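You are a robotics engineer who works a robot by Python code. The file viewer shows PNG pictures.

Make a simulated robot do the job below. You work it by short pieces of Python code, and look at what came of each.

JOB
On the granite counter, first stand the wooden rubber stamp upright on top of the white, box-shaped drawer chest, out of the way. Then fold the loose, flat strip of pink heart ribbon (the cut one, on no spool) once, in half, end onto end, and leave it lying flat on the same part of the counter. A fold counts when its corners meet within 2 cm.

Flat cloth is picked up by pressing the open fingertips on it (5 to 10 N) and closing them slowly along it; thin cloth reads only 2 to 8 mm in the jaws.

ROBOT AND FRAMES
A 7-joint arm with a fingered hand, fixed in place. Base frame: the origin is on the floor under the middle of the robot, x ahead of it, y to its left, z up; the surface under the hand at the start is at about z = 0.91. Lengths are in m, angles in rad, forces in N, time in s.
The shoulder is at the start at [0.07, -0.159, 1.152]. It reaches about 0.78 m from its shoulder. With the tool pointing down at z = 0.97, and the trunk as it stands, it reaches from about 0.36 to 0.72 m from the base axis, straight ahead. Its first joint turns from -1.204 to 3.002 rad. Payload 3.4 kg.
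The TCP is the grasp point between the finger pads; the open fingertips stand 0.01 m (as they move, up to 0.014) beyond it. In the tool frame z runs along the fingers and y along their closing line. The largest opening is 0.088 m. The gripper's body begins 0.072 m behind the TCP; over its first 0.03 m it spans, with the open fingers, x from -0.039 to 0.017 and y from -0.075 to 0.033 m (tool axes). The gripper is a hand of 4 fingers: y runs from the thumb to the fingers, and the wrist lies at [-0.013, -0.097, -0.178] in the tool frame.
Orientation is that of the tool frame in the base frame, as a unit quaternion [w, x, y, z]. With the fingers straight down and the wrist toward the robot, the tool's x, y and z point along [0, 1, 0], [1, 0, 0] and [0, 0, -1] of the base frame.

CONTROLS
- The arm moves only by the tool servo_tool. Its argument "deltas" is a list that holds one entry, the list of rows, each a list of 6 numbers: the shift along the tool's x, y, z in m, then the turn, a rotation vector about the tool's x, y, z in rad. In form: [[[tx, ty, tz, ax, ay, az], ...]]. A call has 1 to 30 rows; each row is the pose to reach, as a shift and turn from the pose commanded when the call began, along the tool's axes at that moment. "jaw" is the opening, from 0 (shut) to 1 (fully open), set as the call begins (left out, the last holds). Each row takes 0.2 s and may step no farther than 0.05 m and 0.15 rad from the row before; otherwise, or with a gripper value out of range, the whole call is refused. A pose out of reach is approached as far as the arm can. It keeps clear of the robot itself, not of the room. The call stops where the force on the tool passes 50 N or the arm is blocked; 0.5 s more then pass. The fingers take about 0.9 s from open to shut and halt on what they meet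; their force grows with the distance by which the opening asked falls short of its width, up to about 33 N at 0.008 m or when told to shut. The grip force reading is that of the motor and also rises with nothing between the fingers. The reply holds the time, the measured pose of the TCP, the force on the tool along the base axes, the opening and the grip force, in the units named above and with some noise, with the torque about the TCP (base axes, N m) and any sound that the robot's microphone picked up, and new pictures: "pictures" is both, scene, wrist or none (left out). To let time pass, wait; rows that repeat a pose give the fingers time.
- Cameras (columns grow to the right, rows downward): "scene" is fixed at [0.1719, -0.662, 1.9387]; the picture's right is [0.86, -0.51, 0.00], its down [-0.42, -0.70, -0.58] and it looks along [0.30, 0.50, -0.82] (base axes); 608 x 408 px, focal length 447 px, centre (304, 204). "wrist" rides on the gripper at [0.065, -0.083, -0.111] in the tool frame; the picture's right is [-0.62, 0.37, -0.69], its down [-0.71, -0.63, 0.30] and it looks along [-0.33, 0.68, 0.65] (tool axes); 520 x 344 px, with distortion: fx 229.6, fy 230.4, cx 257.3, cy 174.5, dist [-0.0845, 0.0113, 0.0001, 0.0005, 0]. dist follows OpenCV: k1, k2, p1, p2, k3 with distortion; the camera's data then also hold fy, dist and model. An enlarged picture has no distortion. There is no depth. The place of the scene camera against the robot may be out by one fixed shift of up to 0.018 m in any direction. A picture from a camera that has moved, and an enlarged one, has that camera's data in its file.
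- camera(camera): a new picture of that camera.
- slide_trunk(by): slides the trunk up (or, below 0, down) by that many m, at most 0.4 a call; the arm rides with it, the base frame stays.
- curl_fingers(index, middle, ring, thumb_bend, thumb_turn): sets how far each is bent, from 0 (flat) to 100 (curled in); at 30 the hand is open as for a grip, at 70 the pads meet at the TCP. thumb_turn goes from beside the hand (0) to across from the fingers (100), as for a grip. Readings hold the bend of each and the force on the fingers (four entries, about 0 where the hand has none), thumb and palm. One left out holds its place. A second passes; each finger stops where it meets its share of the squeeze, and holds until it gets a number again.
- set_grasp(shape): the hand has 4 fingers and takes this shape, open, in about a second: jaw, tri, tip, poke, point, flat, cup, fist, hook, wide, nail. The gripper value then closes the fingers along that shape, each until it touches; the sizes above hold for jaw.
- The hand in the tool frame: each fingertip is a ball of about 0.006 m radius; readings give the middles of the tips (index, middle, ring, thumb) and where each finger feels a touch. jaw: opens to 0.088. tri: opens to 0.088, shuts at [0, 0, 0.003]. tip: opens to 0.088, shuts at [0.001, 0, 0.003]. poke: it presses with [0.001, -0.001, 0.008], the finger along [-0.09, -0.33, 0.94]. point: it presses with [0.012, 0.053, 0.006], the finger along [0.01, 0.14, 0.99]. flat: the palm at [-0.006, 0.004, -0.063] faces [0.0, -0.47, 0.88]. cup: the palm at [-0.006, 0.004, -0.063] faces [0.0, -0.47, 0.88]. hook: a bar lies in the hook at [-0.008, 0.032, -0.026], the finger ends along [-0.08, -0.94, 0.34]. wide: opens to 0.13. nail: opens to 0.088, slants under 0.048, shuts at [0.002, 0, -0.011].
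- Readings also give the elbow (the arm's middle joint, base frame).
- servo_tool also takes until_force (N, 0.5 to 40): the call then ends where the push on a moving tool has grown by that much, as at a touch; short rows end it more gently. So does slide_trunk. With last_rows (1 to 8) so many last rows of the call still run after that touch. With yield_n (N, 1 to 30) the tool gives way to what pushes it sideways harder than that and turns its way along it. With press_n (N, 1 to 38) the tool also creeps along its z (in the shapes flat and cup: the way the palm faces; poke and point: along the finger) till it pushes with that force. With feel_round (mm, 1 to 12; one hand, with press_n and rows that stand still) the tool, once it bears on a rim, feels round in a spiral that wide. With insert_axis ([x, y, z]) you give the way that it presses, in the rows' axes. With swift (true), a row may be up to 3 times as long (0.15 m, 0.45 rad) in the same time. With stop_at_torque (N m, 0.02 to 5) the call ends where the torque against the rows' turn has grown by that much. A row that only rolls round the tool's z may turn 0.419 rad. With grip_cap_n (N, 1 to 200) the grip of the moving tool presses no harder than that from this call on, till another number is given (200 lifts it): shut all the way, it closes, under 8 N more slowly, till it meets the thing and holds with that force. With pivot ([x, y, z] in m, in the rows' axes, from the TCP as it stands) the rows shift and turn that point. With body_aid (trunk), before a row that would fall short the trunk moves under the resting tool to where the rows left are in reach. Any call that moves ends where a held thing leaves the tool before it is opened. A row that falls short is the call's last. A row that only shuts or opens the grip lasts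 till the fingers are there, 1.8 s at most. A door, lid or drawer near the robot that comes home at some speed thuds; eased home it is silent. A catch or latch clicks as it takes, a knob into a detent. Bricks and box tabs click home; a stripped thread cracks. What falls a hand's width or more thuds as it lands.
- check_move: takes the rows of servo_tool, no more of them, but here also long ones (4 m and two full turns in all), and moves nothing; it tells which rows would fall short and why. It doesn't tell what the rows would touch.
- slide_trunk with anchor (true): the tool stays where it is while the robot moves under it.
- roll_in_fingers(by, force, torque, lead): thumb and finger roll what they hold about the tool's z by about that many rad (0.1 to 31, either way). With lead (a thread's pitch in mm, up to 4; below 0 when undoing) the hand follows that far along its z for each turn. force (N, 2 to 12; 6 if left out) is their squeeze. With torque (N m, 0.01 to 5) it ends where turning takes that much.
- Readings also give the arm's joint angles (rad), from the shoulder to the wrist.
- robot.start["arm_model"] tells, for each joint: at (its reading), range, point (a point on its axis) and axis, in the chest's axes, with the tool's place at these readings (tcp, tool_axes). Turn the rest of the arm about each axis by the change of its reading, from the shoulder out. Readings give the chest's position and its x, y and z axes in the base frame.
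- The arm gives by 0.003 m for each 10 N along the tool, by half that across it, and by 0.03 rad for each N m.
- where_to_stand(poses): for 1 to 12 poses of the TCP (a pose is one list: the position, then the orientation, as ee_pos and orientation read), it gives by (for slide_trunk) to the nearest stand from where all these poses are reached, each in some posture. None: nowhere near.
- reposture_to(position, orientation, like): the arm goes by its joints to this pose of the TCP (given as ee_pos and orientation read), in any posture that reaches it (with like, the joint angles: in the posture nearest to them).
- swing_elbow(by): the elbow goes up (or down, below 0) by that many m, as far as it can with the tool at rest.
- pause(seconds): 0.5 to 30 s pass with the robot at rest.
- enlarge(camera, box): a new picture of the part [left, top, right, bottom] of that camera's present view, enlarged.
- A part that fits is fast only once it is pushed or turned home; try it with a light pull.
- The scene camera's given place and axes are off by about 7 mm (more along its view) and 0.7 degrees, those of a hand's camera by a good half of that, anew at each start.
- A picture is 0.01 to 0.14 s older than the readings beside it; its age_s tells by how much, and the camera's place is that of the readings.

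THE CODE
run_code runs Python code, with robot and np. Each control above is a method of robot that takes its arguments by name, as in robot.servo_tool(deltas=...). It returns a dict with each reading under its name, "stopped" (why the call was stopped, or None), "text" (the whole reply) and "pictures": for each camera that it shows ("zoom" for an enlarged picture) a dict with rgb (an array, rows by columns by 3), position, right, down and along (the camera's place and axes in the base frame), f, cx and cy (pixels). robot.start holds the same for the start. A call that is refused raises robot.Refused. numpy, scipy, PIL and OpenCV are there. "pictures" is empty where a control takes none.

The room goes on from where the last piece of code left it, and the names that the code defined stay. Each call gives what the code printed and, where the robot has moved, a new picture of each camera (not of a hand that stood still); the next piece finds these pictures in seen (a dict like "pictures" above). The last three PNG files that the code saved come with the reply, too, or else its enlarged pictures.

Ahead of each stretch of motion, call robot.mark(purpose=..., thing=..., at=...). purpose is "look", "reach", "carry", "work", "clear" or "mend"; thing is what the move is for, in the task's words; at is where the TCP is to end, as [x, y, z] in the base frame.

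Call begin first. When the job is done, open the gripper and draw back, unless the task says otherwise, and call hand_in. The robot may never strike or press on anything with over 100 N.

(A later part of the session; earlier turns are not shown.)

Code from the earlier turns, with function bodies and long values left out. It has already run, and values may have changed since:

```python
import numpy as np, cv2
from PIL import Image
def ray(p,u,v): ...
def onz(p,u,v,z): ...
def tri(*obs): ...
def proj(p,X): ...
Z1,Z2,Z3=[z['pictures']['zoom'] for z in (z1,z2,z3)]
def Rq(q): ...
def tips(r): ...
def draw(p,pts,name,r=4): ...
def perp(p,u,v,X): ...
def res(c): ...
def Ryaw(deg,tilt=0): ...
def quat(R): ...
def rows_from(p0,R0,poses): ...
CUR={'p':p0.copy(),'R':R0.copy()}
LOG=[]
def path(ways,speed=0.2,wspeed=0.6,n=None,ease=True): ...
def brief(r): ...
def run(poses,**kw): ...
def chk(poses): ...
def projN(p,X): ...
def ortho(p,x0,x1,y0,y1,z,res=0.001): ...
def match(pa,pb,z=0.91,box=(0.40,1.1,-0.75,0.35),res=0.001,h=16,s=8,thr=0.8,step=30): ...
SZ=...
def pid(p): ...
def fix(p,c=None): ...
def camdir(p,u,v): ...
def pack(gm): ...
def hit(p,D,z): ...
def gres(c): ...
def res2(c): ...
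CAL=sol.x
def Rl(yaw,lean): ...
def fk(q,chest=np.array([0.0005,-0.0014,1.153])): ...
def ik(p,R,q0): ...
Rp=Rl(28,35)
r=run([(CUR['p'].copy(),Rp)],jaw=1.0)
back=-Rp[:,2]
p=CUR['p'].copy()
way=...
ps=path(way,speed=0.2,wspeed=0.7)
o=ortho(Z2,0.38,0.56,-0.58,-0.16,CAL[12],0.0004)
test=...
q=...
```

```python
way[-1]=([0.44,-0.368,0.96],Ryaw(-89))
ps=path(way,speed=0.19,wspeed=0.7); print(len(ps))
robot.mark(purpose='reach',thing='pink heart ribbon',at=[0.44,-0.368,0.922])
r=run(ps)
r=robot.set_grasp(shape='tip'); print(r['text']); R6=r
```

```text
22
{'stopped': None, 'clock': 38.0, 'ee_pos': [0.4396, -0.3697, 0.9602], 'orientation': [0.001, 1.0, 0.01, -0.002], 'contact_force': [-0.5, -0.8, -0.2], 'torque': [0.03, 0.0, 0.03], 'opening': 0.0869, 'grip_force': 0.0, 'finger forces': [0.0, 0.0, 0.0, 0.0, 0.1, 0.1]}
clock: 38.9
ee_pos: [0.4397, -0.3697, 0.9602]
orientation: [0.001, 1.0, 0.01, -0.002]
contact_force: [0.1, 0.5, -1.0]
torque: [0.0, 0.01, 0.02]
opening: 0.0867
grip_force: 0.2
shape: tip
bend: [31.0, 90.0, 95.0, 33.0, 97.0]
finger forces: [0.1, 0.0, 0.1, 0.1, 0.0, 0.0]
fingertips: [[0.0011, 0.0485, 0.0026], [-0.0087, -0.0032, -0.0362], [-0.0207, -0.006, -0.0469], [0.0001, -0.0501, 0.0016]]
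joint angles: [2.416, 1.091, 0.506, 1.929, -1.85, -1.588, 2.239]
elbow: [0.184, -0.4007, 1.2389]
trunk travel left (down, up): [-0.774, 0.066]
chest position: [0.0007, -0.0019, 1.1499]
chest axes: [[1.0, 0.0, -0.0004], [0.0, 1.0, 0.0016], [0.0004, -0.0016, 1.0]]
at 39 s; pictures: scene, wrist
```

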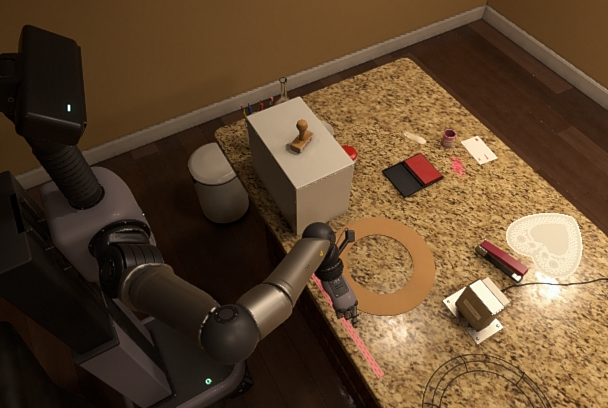

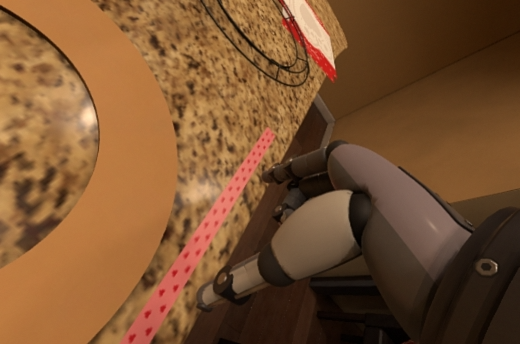

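```python
W4=seen['wrist']
wa=robot.enlarge(camera='wrist',box=[100,170,300,344])['pictures']['zoom']
wb=robot.enlarge(camera='wrist',box=[180,90,320,200])['pictures']['zoom']
Za=robot.enlarge(camera='scene',box=[300,260,400,340])['pictures']['zoom']
zt=CAL[12]
box=(0.39,0.53,-0.56,-0.18)
o=np.vstack([ortho(Z2,*box,zt,0.0004),np.maximum(ortho(wa,*box,zt,0.0004),ortho(wb,*box,zt,0.0004))])
for y in np.arange(-0.56,-0.18,0.02):
    j=int((box[3]-y)/0.0004); o[::4,j:j+1]=(0,255,0)
Image.fromarray(o).save('a.png')
draw(fix(Za),tips(R6),'b.png',r=3)
for pa in (SZ[2],SZ[3],Z2):
    for pb in (W4,wa,wb):
        m=match(pa,pb,z=zt,step=15,thr=0.7)
        if m: print(len(m),np.mean([onz(fix(o[1][0]),*o[1][1:],zt)-onz(fix(o[0][0]),*o[0][1:],zt) for o in m],0))
```

```text
7 [0.0024 0.0005 0.    ]
8 [0.0023 0.0005 0.    ]
120 [0.0027 0.0027 0.    ]
5 [0.0031 0.0014 0.    ]
33 [0.0027 0.0028 0.    ]
96 [0.0029 0.0023 0.    ]
16 [0.0028 0.0007 0.    ]
31 [0.0027 0.0025 0.    ]
at 39 s; pictures: a.png, b.png
```

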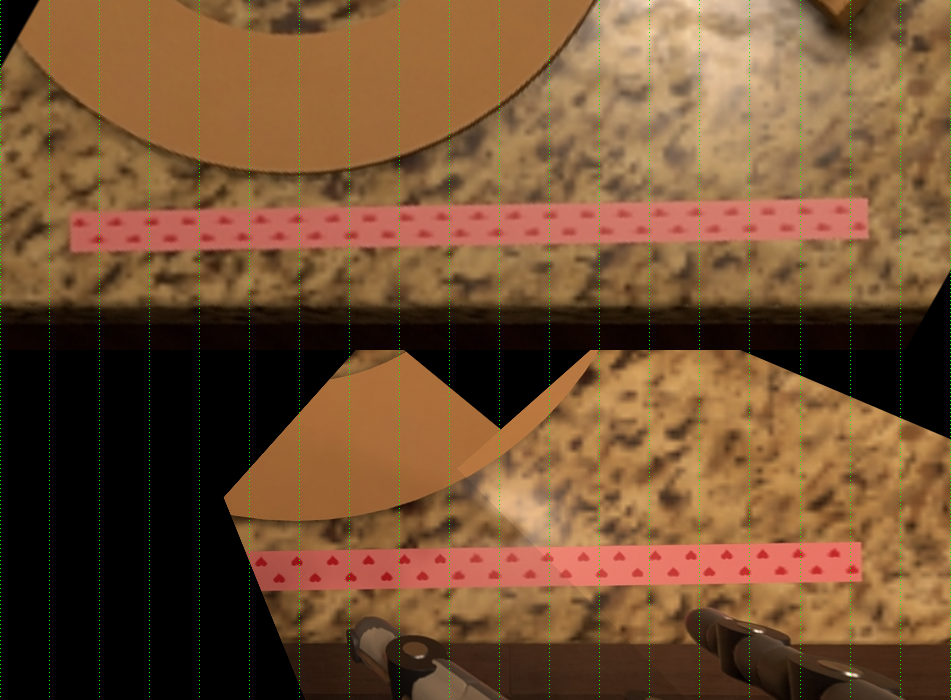

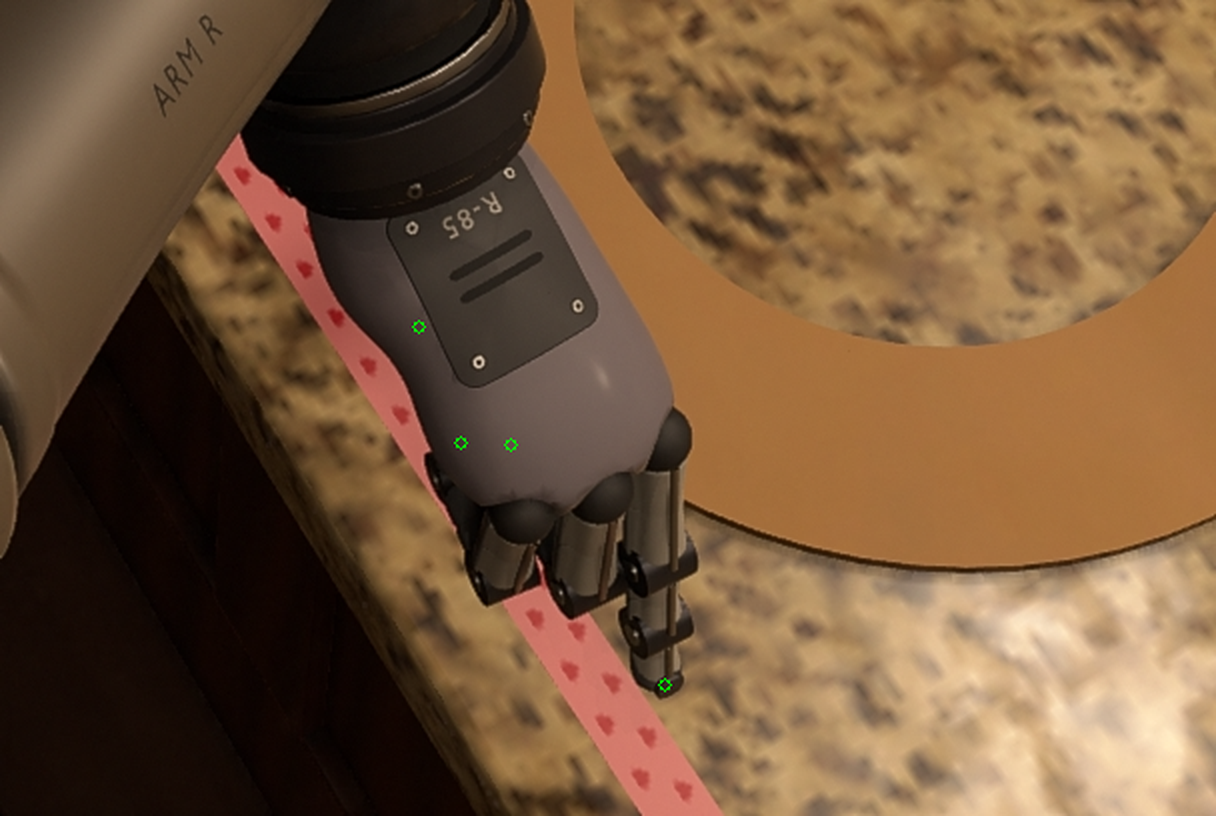

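```python
Rr=Ryaw(-89,-1)
CUR['p']=np.array(R6['ee_pos'])*0.5+CUR['p']*0.5
robot.mark(purpose='reach',thing='pink heart ribbon',at=[0.4413,-0.3672,0.921])
r=run(path([([0.4413,-0.3672,0.927],Rr)],speed=0.06),jaw=0.64,grip_cap_n=7)
print(r['fingertips'],tips(r))
r=run([(CUR['p'].copy(),Rr)]*6,press_n=6); R7=r
print(tips(r))
wc=robot.enlarge(camera='wrist',box=[170,130,350,320])['pictures']['zoom']
```

```text
{'stopped': None, 'clock': 40.3, 'ee_pos': [0.4405, -0.3679, 0.929], 'orientation': [0.006, 1.0, 0.01, -0.002], 'contact_force': [-0.4, 0.7, 0.0], 'torque': [0.02, -0.03, 0.02], 'opening': 0.0535, 'grip_force': 0.0, 'finger forces': [0.1, 0.1, 0.1, 0.1, 0.0, 0.0]}
[[0.0005, 0.0331, 0.0022], [-0.0076, -0.0023, -0.0393], [-0.0207, -0.006, -0.0469], [0.0003, -0.0339, 0.0017]] [[ 0.4417 -0.401   0.9272]
 [ 0.433  -0.3653  0.9683]
 [ 0.4199 -0.3618  0.9759]
 [ 0.4401 -0.334   0.9269]]
clock: 42.2
ee_pos: [0.4404, -0.367, 0.921]
orientation: [0.005, 1.0, 0.006, 0.0]
contact_force: [0.3, -1.1, 9.1]
mean force: [0.03, -0.27, 2.92]
torque: [0.36, 0.0, 0.0]
opening: 0.0578
grip_force: 0.0
shape: tip
bend: [44.0, 93.0, 95.0, 42.0, 100.0]
finger forces: [0.1, 0.0, 0.1, 0.1, 2.6, 0.0]
fingertips: [[-0.0011, 0.0342, 0.0031], [-0.0076, -0.0023, -0.0393], [-0.0207, -0.006, -0.0469], [0.0001, -0.0352, 0.0031]]
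touch: [-, -, -, [0.0032, -0.04, 0.0098]]
joint angles: [2.265, 1.061, 0.518, 1.904, -1.904, -1.506, 2.332]
elbow: [0.2009, -0.3946, 1.2307]
joints allow a turn about the tool's z of: [2.443, -4.712]
trunk travel left (down, up): [-0.774, 0.066]
chest position: [-0.0003, -0.0009, 1.153]
chest axes: [[1.0, 0.0, 0.0005], [0.0, 1.0, 0.001], [-0.0005, -0.001, 1.0]]
[[ 0.4397 -0.4012  0.9182]
 [ 0.4328 -0.3644  0.9603]
 [ 0.4196 -0.3608  0.9678]
 [ 0.4401 -0.3318  0.9175]]
at 42 s; pictures: scene, wrist, 079_zoom.png
```

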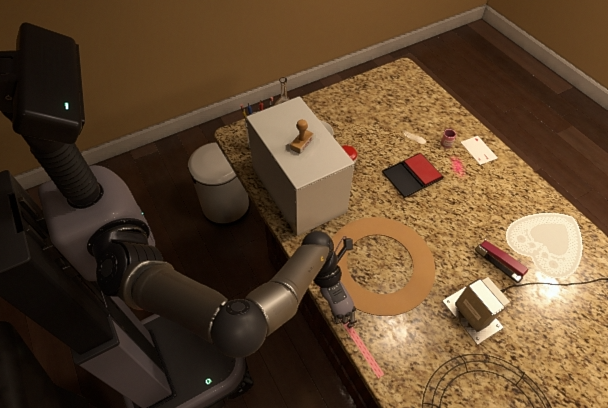

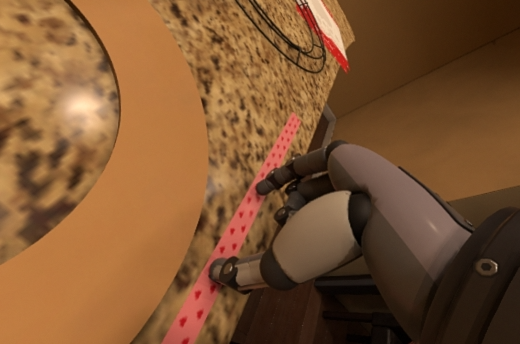

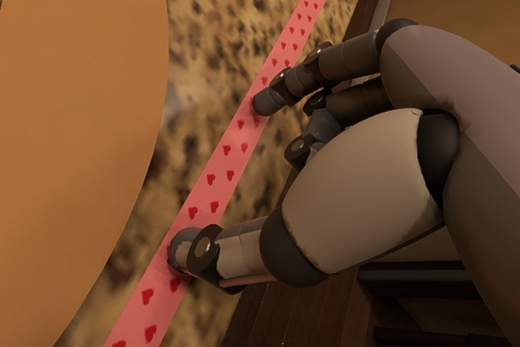

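```python
a=robot.enlarge(camera='wrist',box=[190,240,270,300])['pictures']['zoom']
b=robot.enlarge(camera='wrist',box=[235,155,315,215])['pictures']['zoom']
c=robot.enlarge(camera='scene',box=[315,295,385,345])['pictures']['zoom']
T=tips(R7)
for nm,p in (('a.png',a),('b.png',b),('c.png',c)):
    draw(fix(p),[T[0],T[3],T[0]-[0,0,0.006],T[3]-[0,0,0.006]],nm,r=2)
```

```text
at 42 s; pictures: a.png, b.png, c.png
```

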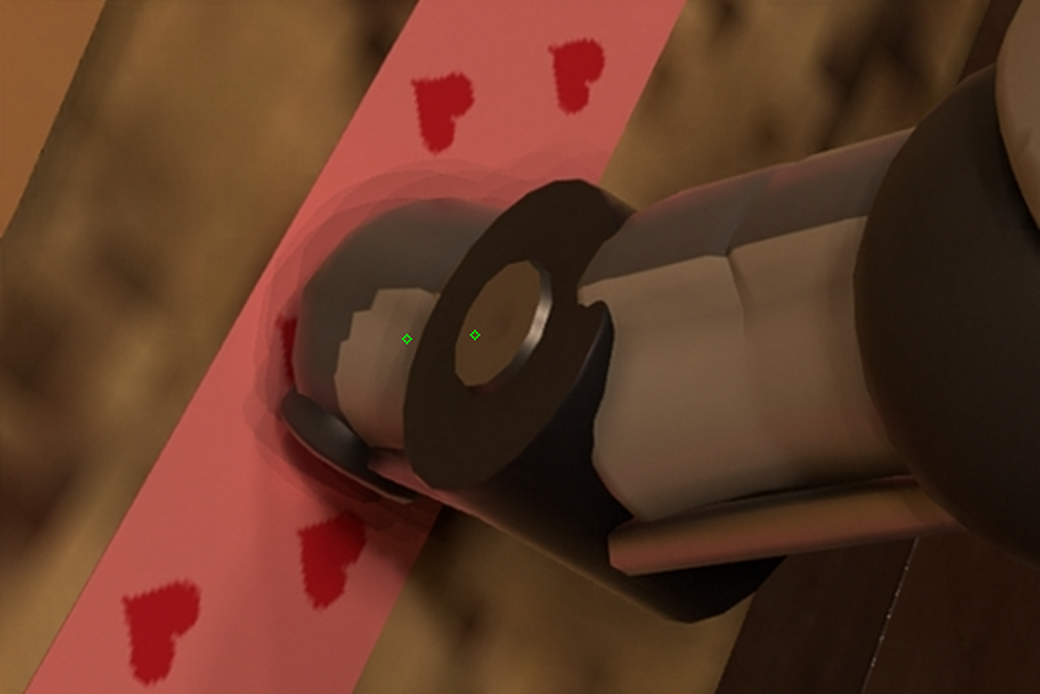

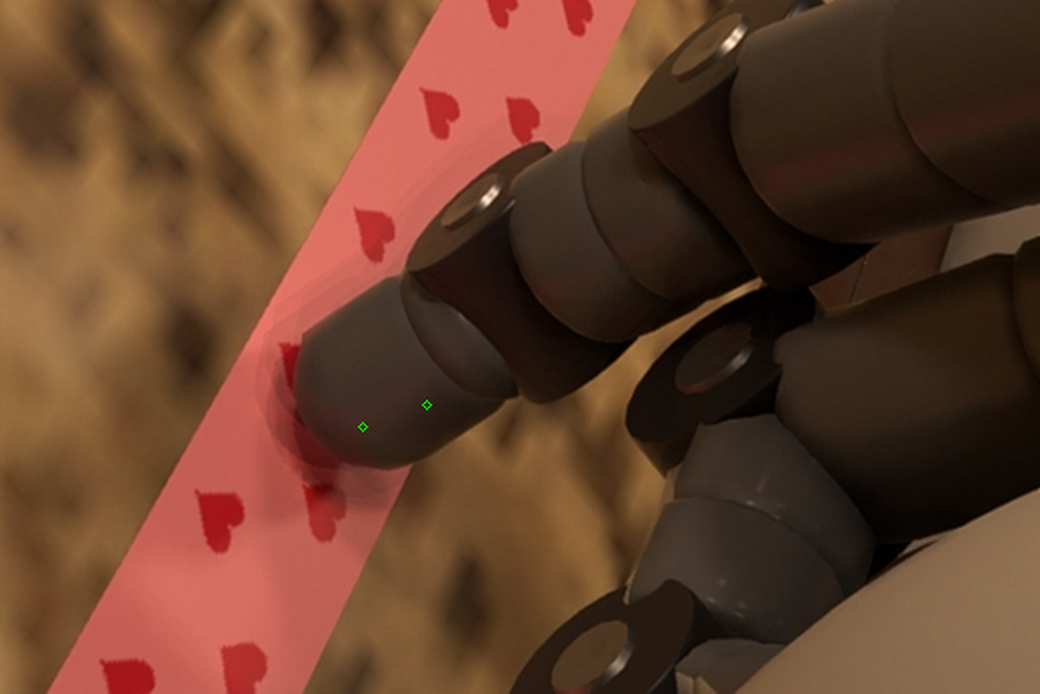

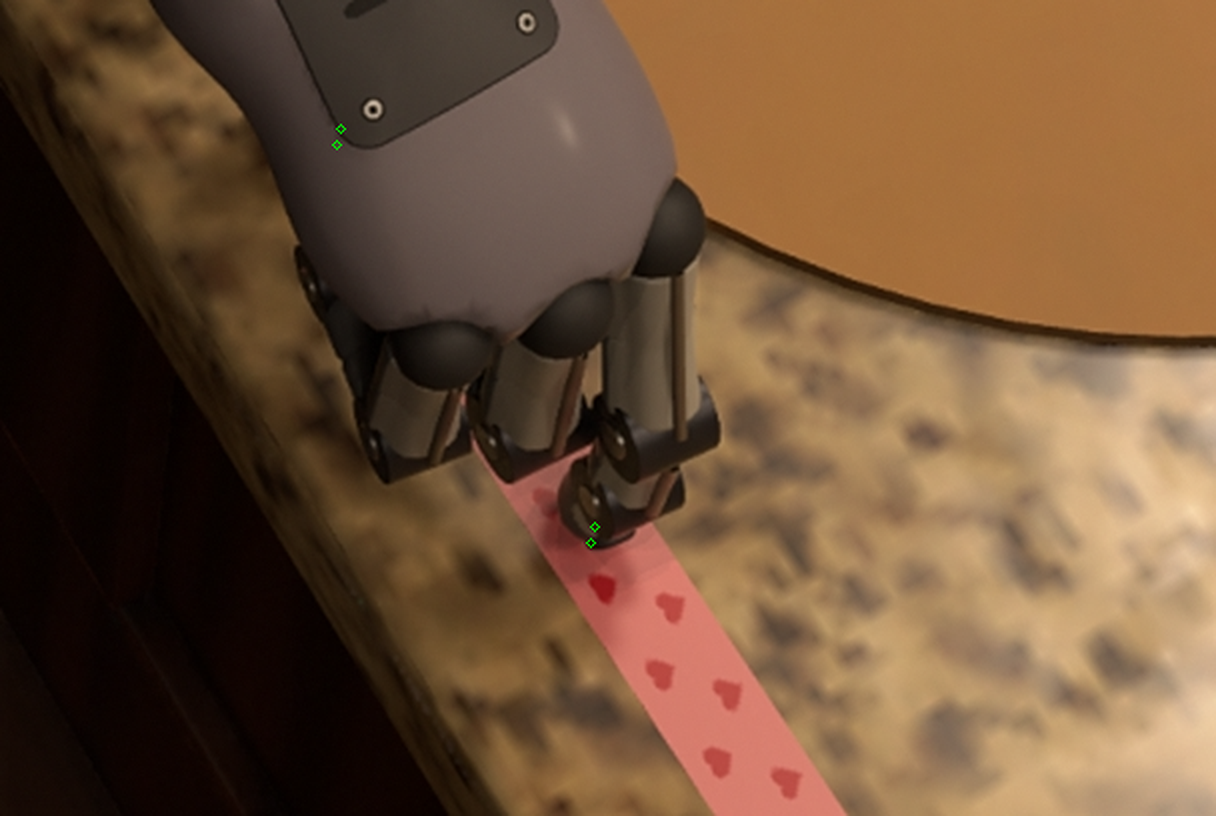

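```python
robot.mark(purpose='work',thing='pink heart ribbon',at=[0.4404,-0.367,0.920])
p=CUR['p'].copy()
r=run([(p,Ryaw(-89,0)),(p,Ryaw(-89,0.8))]+[(p,Ryaw(-89,0.8))]*4,press_n=8); R8=r
print(tips(r))
```

```text
clock: 43.7
ee_pos: [0.4405, -0.3666, 0.9205]
orientation: [-0.003, 1.0, 0.008, 0.0]
contact_force: [0.6, -0.2, 8.2]
mean force: [-0.1, 0.19, 7.02]
torque: [-0.22, -0.06, 0.02]
opening: 0.0572
grip_force: 0.0
shape: tip
bend: [44.0, 93.0, 95.0, 43.0, 100.0]
finger forces: [4.0, 0.1, 0.0, 0.1, 0.1, 0.0]
fingertips: [[-0.0011, 0.0342, 0.0031], [-0.0076, -0.0023, -0.0393], [-0.0207, -0.006, -0.0469], [0.0001, -0.0352, 0.0031]]
touch: [[0.0021, 0.0372, 0.0087], -, -, -]
joint angles: [2.271, 1.072, 0.518, 1.902, -1.899, -1.496, 2.318]
elbow: [0.1958, -0.3969, 1.2282]
joints allow a turn about the tool's z of: [1.222, -4.538]
trunk travel left (down, up): [-0.774, 0.066]
chest position: [-0.0002, -0.0005, 1.1529]
chest axes: [[1.0, 0.0, 0.0004], [0.0, 1.0, 0.0007], [-0.0004, -0.0007, 1.0]]
[[ 0.4399 -0.4008  0.9172]
 [ 0.4329 -0.3647  0.9598]
 [ 0.4197 -0.3612  0.9674]
 [ 0.44   -0.3314  0.9176]]
at 44 s; pictures: scene, wrist
```

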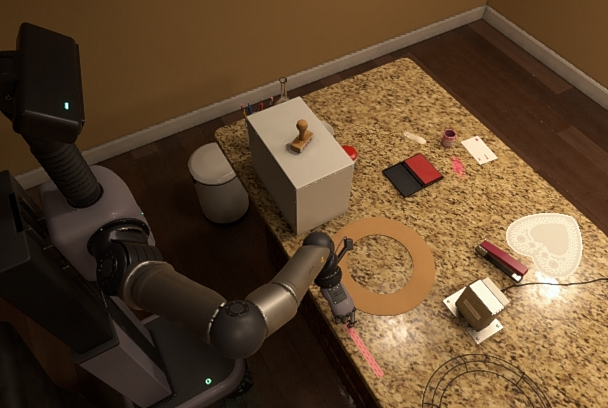

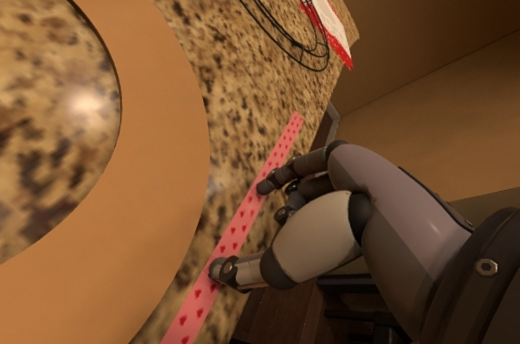

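```python
tilt=0.15
def step(jaw,n=2,press=8):
    global tilt
    p=CUR['p'].copy(); R=Ryaw(-89,tilt)
    rows=rows_from(CUR['p'],CUR['R'],[(p,R)]*n)
    r=robot.servo_tool(deltas=[rows],jaw=jaw,press_n=press); LOG.append(r)
    CUR['p']=np.array(r['ee_pos']);CUR['R']=R
    print(jaw,round(tilt,2),r['stopped'],r['clock'],r['ee_pos'],r['contact_force'],r['torque'],r['opening'],r['grip_force'],r['finger forces'],r['fingertips'][0],r['fingertips'][3],r.get('touch'))
    tilt+=float(np.clip(2.2*r['torque'][0],-0.6,0.6))
    return r
for j in (0.58,0.50,0.42):
    r=step(j)
wc=robot.enlarge(camera='wrist',box=[190,130,330,300])['pictures']['zoom']
Zb=robot.enlarge(camera='scene',box=[280,245,420,395])['pictures']['zoom']
```

```text
0.58 0.15 None 44.7 [0.4405, -0.367, 0.9206] [0.8, -1.6, 7.1] [-0.04, -0.02, 0.0] 0.037 2.0 [4.1, 0.0, 0.0, 0.0, 1.4, 0.0] [-0.0001, 0.022, 0.0032] [0.0, -0.0253, 0.0027] [[0.0028, 0.023, 0.0098], None, None, [0.0035, -0.028, 0.0101]]
0.5 0.06 None 45.8 [0.4404, -0.3665, 0.9208] [0.1, 0.5, 7.8] [-0.01, -0.01, 0.04] 0.043 0.1 [3.2, 0.0, 0.0, 0.1, 1.5, 0.0] [-0.0001, 0.0286, 0.0035] [-0.0002, -0.0284, 0.0021] [[0.0015, 0.0309, 0.0102], None, None, [0.0022, -0.0318, 0.01]]
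0.42 0.04 None 47.1 [0.4418, -0.3655, 0.9197] [0.2, 0.7, 8.0] [0.02, -0.02, 0.01] 0.0261 1.6 [4.2, 0.0, 0.0, 0.0, 2.1, 0.1] [0.0005, 0.0155, 0.003] [-0.0004, -0.0194, 0.0024] [[0.0033, 0.0171, 0.0094], None, None, [0.0031, -0.0216, 0.0103]]
at 47 s; pictures: scene, wrist, 089_zoom.png, 090_zoom.png
```

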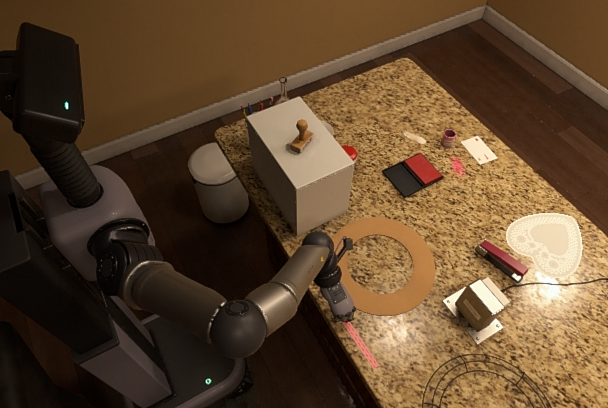

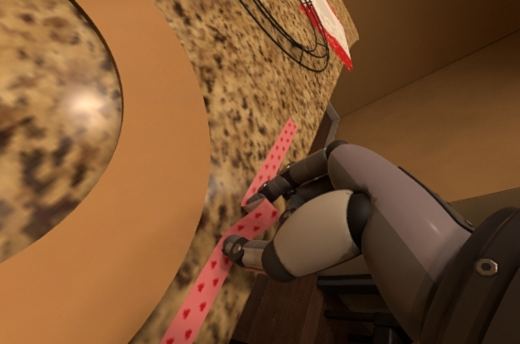

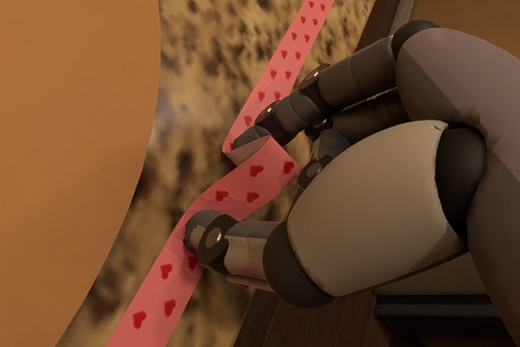

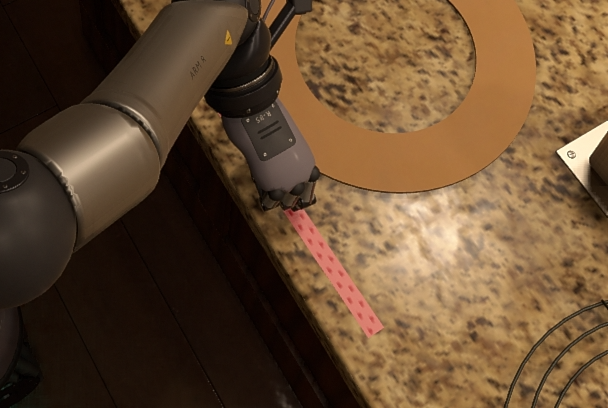

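```python
W5=seen['wrist']
wd=robot.enlarge(camera='wrist',box=[120,220,280,344])['pictures']['zoom']
we=robot.enlarge(camera='wrist',box=[220,100,330,220])['pictures']['zoom']
def mx(*ps,z=0.9115):
    o=None
    for p in ps:
        a=ortho(p,0.415,0.47,-0.56,-0.18,z,0.0003); o=a if o is None else np.where(o.sum(2,keepdims=True)>0,o,a)
    return o
o=np.vstack([mx(Z2,z=zt),mx(Zb,z=zt),mx(wa,wb),mx(wd,we,W5)])
for y in np.arange(-0.56,-0.18,0.02):
    j=int((-0.18-y)/0.0003); o[::4,j:j+1]=(0,255,0)
Image.fromarray(o).save('a.png')
print(tips(r))
```

```text
[[ 0.4426 -0.381   0.9166]
 [ 0.435  -0.3627  0.9651]
 [ 0.4205 -0.3606  0.9711]
 [ 0.4411 -0.3461  0.9174]]
at 47 s; pictures: a.png
```

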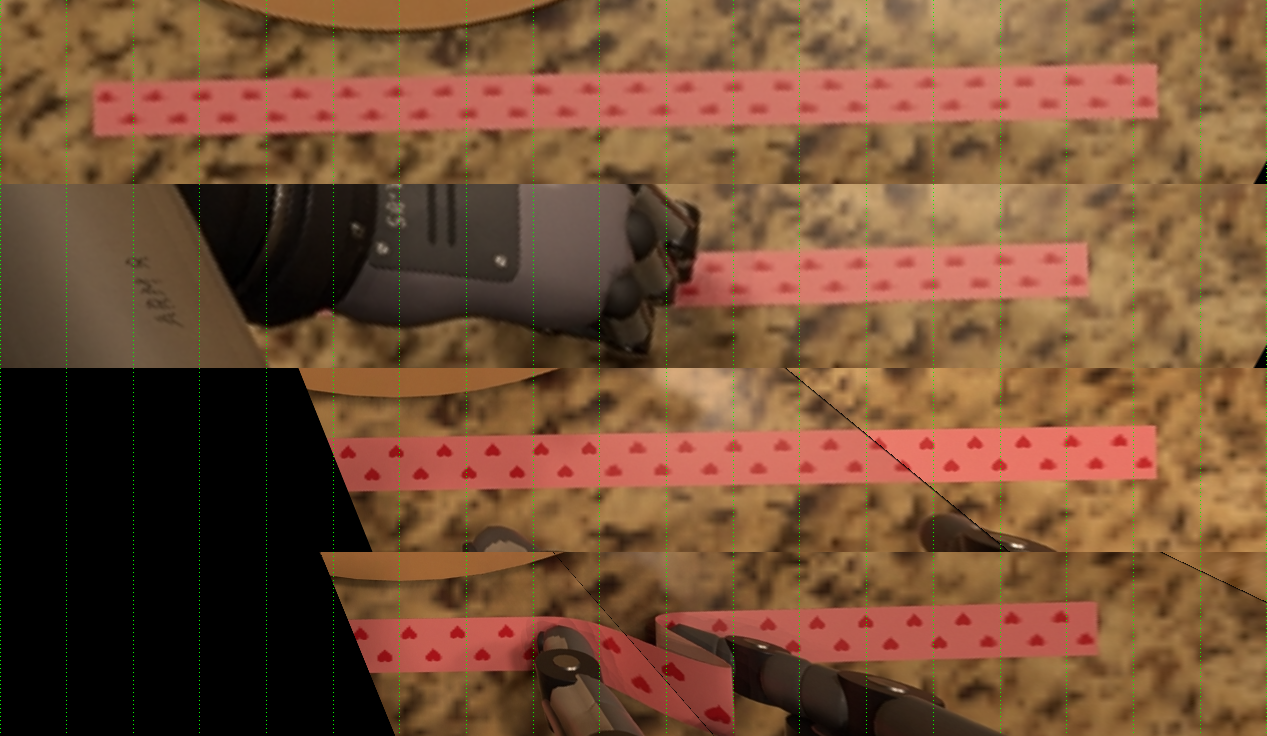

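```python
r=step(0.0,n=5,press=7); R9=r
print(tips(r))
wc=robot.enlarge(camera='wrist',box=[200,160,320,270])['pictures']['zoom']
Zb=robot.enlarge(camera='scene',box=[280,245,420,395])['pictures']['zoom']
W6=robot.camera(camera='wrist')['pictures']['wrist']
o=np.vstack([mx(Z2,z=zt),mx(Zb,z=zt),mx(wa,wb),mx(W6)])
for y in np.arange(-0.56,-0.18,0.02):
    j=int((-0.18-y)/0.0003); o[::4,j:j+1]=(0,255,0)
Image.fromarray(o).save('a.png'); Image.fromarray(wc['rgb']).resize((1040,694),Image.LANCZOS).save('b.png')
```

```text
0.0 0.08 None 48.7 [0.4411, -0.3669, 0.9194] [0.7, -2.1, 9.2] [-0.01, -0.06, 0.0] 0.0119 6.5 [3.8, 0.0, 0.1, 0.1, 2.0, 0.1] [0.0019, 0.0066, 0.0006] [0.0013, -0.0063, 0.0003] [[0.0047, 0.0069, 0.0079], None, None, [0.0044, -0.0087, 0.0077]]
[[ 0.4431 -0.3735  0.9188]
 [ 0.434  -0.3647  0.9689]
 [ 0.4202 -0.3641  0.9743]
 [ 0.4423 -0.3606  0.9191]]
at 49 s; pictures: scene, wrist, a.png, b.png
```

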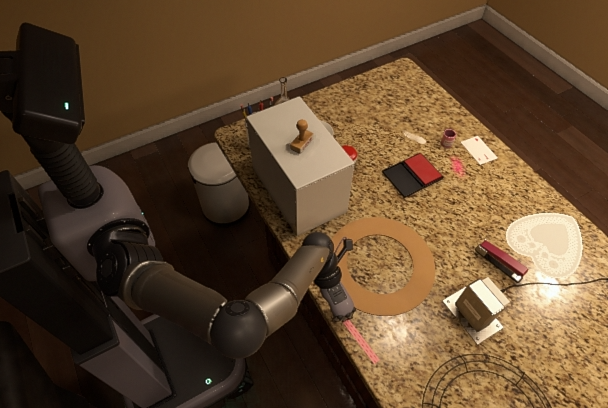

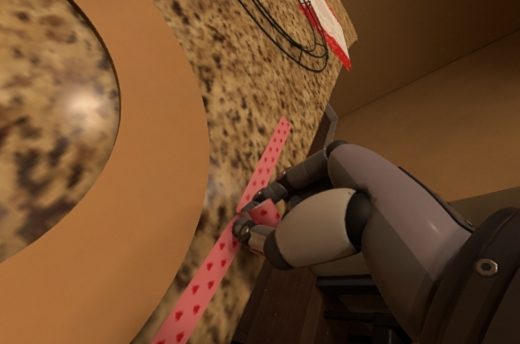

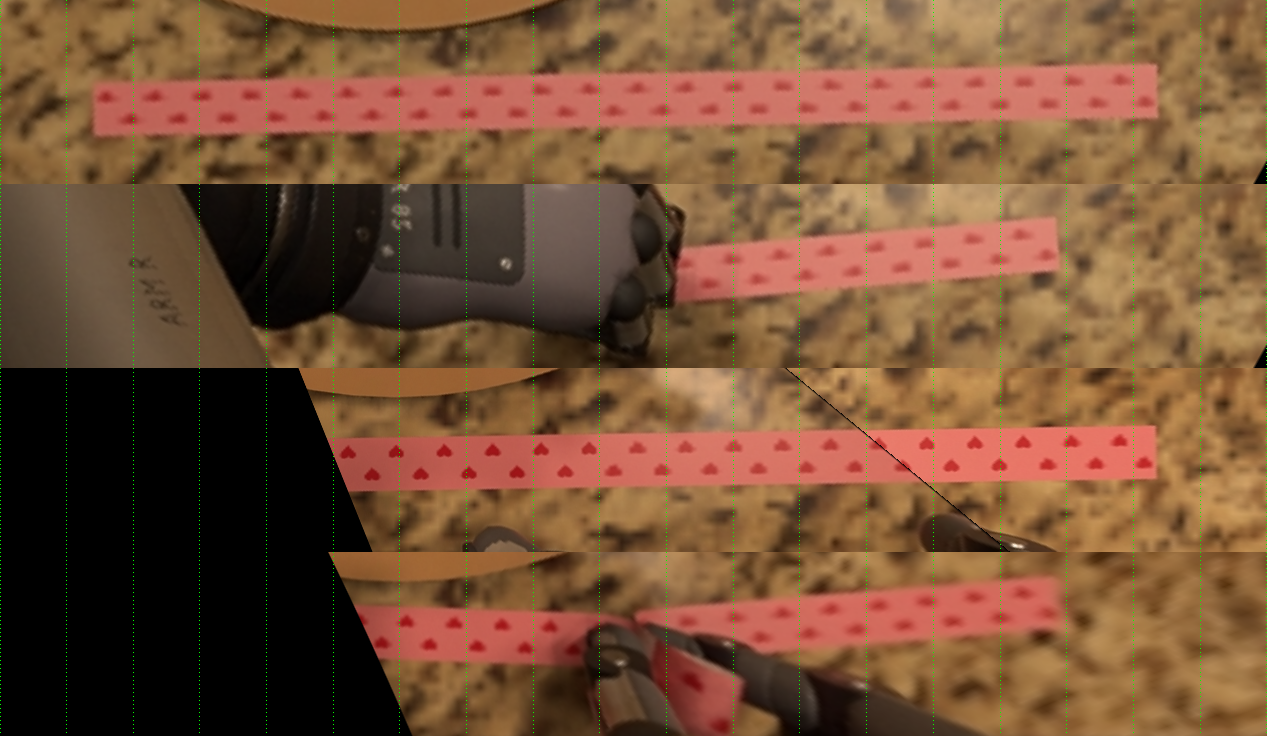

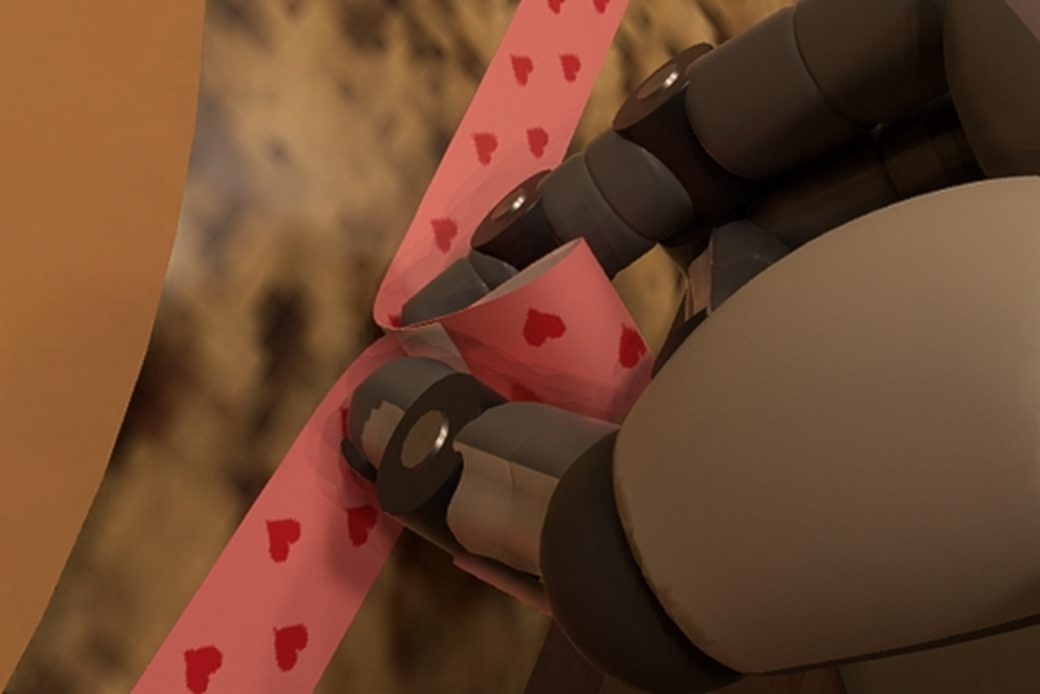

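```python
p=CUR['p'].copy()
top=[0.441,-0.295,1.062]
ps=[(p+[0,0,0.003],CUR['R']),(p+[0,0,0.008],CUR['R']),(p+[0,0,0.016],CUR['R'])]
sv=dict(CUR); CUR['p']=ps[-1][0]
ps+=path([([0.441,-0.35,0.99],Ryaw(-89,0)),(top,Ryaw(-89,5))],speed=0.08)
CUR.update(sv); print(len(ps))
robot.mark(purpose='work',thing='pink heart ribbon',at=top)
r=run(ps,grip_cap_n=12); R10=r; print(r['fingertips'],r.get('touch'))
wc=robot.enlarge(camera='wrist',box=[90,150,320,310])['pictures']['zoom']
Zb=robot.enlarge(camera='scene',box=[280,220,400,320])['pictures']['zoom']
```

```text
15
clock: 52.2
ee_pos: [0.4412, -0.2947, 1.0578]
orientation: [-0.043, 0.999, 0.008, -0.003]
contact_force: [0.4, 0.2, 0.6]
torque: [0.02, 0.03, 0.02]
opening: 0.0079
grip_force: 11.4
shape: tip
bend: [71.0, 100.0, 100.0, 68.0, 100.0]
finger forces: [0.1, 0.1, 0.0, 0.1, 0.1, 0.0]
fingertips: [[0.0005, 0.0057, 0.002], [-0.007, -0.0022, -0.0495], [-0.0207, -0.003, -0.0549], [0.0013, -0.0063, 0.0003]]
joint angles: [2.527, 0.963, 0.705, 1.927, -1.546, -1.766, 2.244]
elbow: [0.1881, -0.3807, 1.2807]
joints allow a turn about the tool's z of: [2.269, -4.712]
trunk travel left (down, up): [-0.774, 0.066]
chest position: [0.0002, -0.0013, 1.1512]
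chest axes: [[1.0, 0.0, -0.0004], [0.0, 1.0, 0.0014], [0.0004, -0.0014, 1.0]]
[[0.0005, 0.0057, 0.002], [-0.007, -0.0022, -0.0495], [-0.0207, -0.003, -0.0549], [0.0013, -0.0063, 0.0003]] None
at 52 s; pictures: scene, wrist, 100_zoom.png, 101_zoom.png
```

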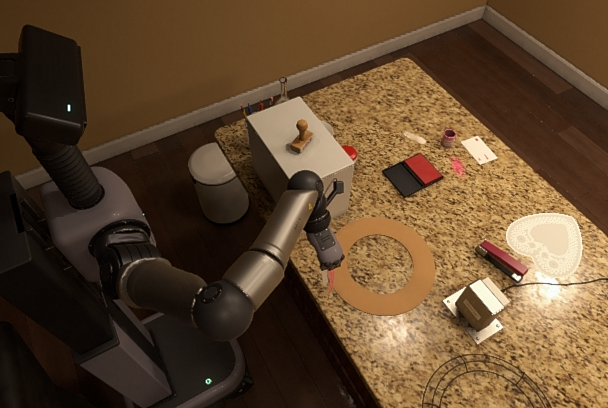

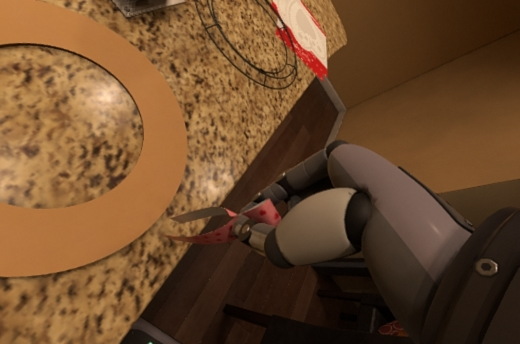

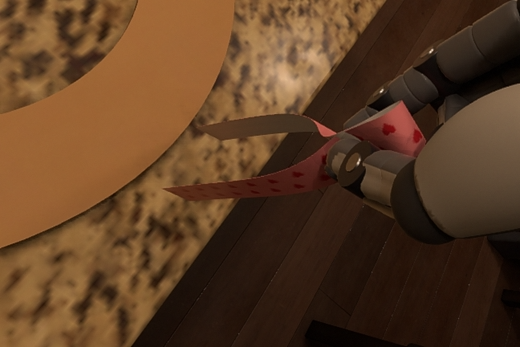

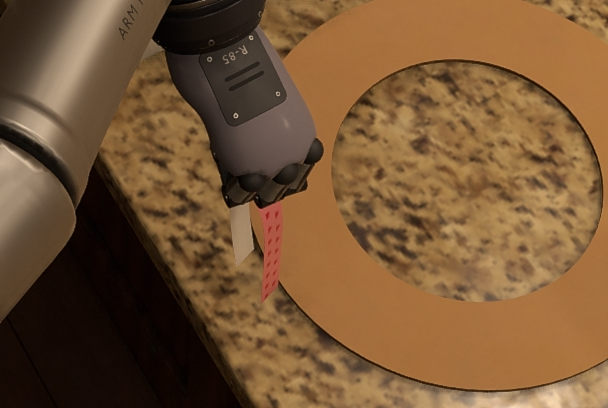

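```python
wf=robot.enlarge(camera='wrist',box=[155,180,275,260])['pictures']['zoom']
Zc=robot.enlarge(camera='scene',box=[300,255,370,302])['pictures']['zoom']
for nm,p in (('a.png',wf),('b.png',Zc)):
    Image.fromarray(p['rgb']).resize((p['rgb'].shape[1]*2,p['rgb'].shape[0]*2),Image.LANCZOS).save(nm)
```

```text
at 55 s; pictures: a.png, b.png
```

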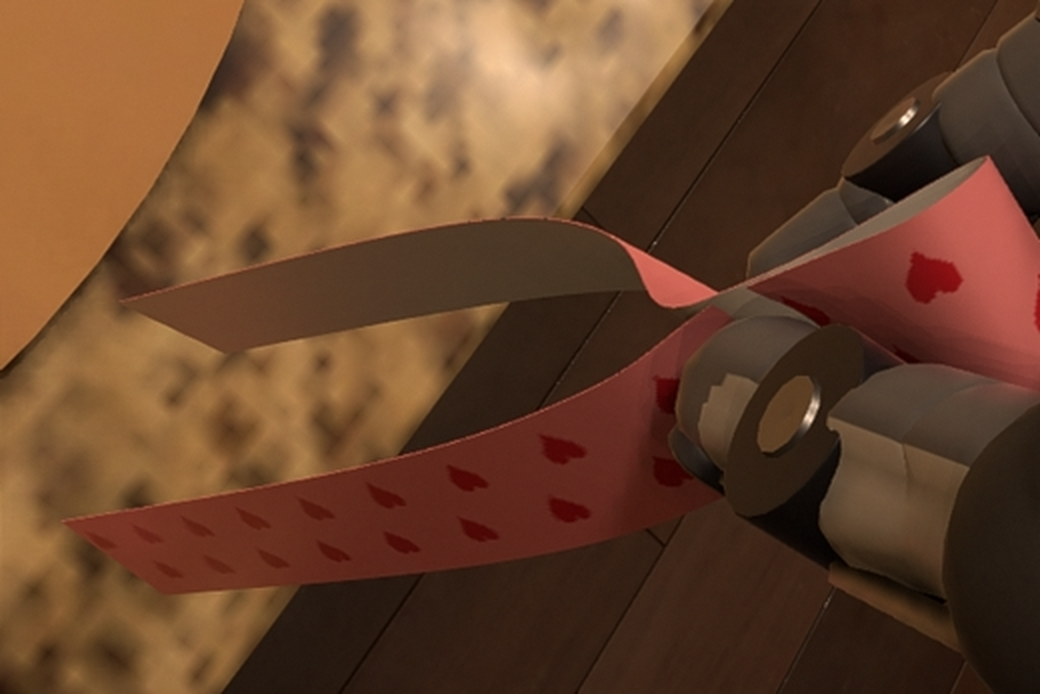

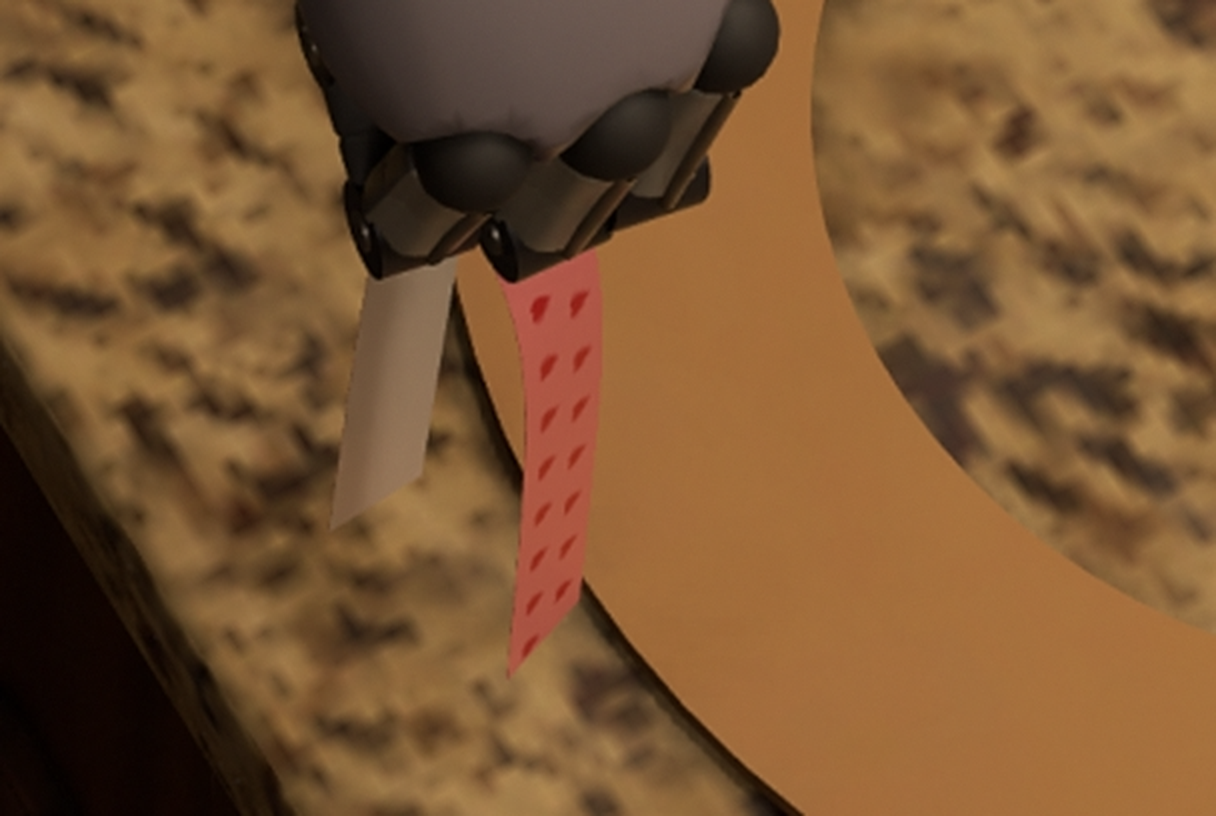

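```python
for nm,a,b in [('A+x',(580,598),(120,301)),('A-x',(508,679),(223,353)),('B+x',(422,475),(63,522)),('B-x',(331,530),(165,594))]:
    print(nm,tri((fix(Zc),a[0]/2,a[1]/2),(fix(wf),b[0]/2,b[1]/2)))
```

```text
A+x (array([ 0.4571, -0.306 ,  0.9254]), [0.001697688382084869, 0.0016976883820849738])
A-x (array([ 0.4422, -0.3107,  0.9237]), [0.0014179745570746265, 0.0014179745570748225])
B+x (array([ 0.4457, -0.2807,  0.9303]), [0.00125658752554764, 0.0012565875255476245])
B-x (array([ 0.4302, -0.2818,  0.9307]), [0.0012980526602189217, 0.001298052660218757])
at 55 s; pictures: none, as the robot has not moved
```

```python
CUR['R']=Ryaw(-89,5)
mid=[0.437,-0.395,0.995]
ps=path([([0.438,-0.325,1.045],Ryaw(-89,18)),(mid,Ryaw(-89,32))],speed=0.055,wspeed=0.4); print(len(ps))
robot.mark(purpose='work',thing='pink heart ribbon',at=[0.437,-0.475,0.932])
r=run(ps); R11=r
wf=robot.enlarge(camera='wrist',box=[120,150,330,330])['pictures']['zoom']
Zc=robot.enlarge(camera='scene',box=[295,255,400,335])['pictures']['zoom']
```

```text
13
{'stopped': None, 'clock': 57.8, 'ee_pos': [0.4368, -0.3937, 0.9946], 'orientation': [-0.274, 0.962, 0.009, -0.003], 'contact_force': [-0.6, 0.7, -0.2], 'torque': [-0.01, -0.03, -0.01], 'opening': 0.0067, 'grip_force': 12.4, 'finger forces': [0.1, 0.0, 0.0, 0.0, 0.1, 0.0]}
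at 58 s; pictures: scene, wrist, 106_zoom.png, 107_zoom.png
```

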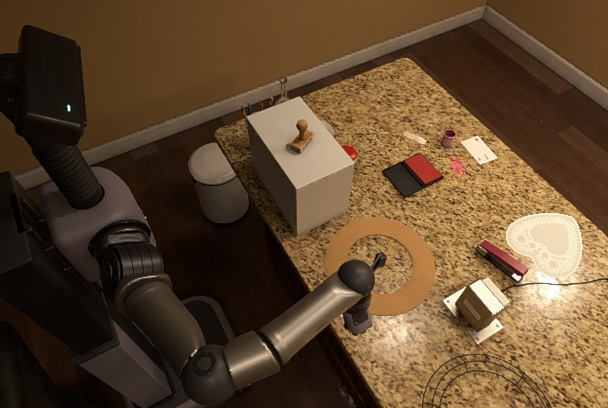

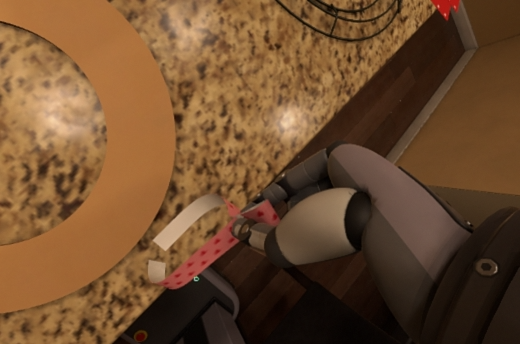

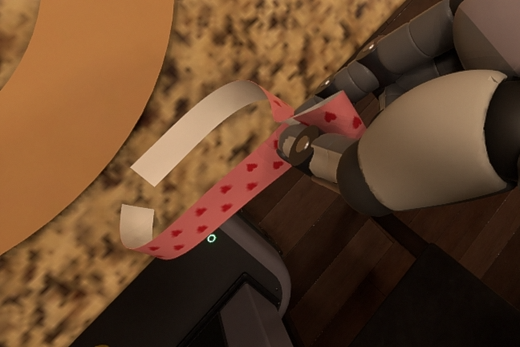

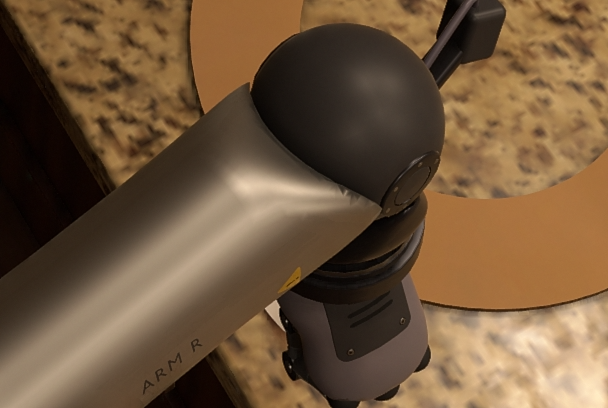

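```python
wg=robot.enlarge(camera='wrist',box=[130,180,290,300])['pictures']['zoom']
Image.fromarray(wg['rgb']).resize((1040,694),Image.LANCZOS).save('a.png')
o=ortho(wg,0.38,0.48,-0.42,-0.26,0.9115,0.0002)
for y in np.arange(-0.42,-0.26,0.02):
    j=int((-0.26-y)/0.0002); o[::4,j:j+1]=(0,255,0)
for x in np.arange(0.38,0.48,0.02):
    i=int((0.48-x)/0.0002); o[i:i+1,::4]=(0,255,0)
Image.fromarray(o).save('b.png'); print(wg['position'],tips(R11))
```

```text
[ 0.5011 -0.3811  1.1317] [[ 0.4372 -0.3975  0.9909]
 [ 0.4303 -0.418   1.0378]
 [ 0.4166 -0.4205  1.0429]
 [ 0.438  -0.3882  0.9977]]
at 58 s; pictures: a.png, b.png
```

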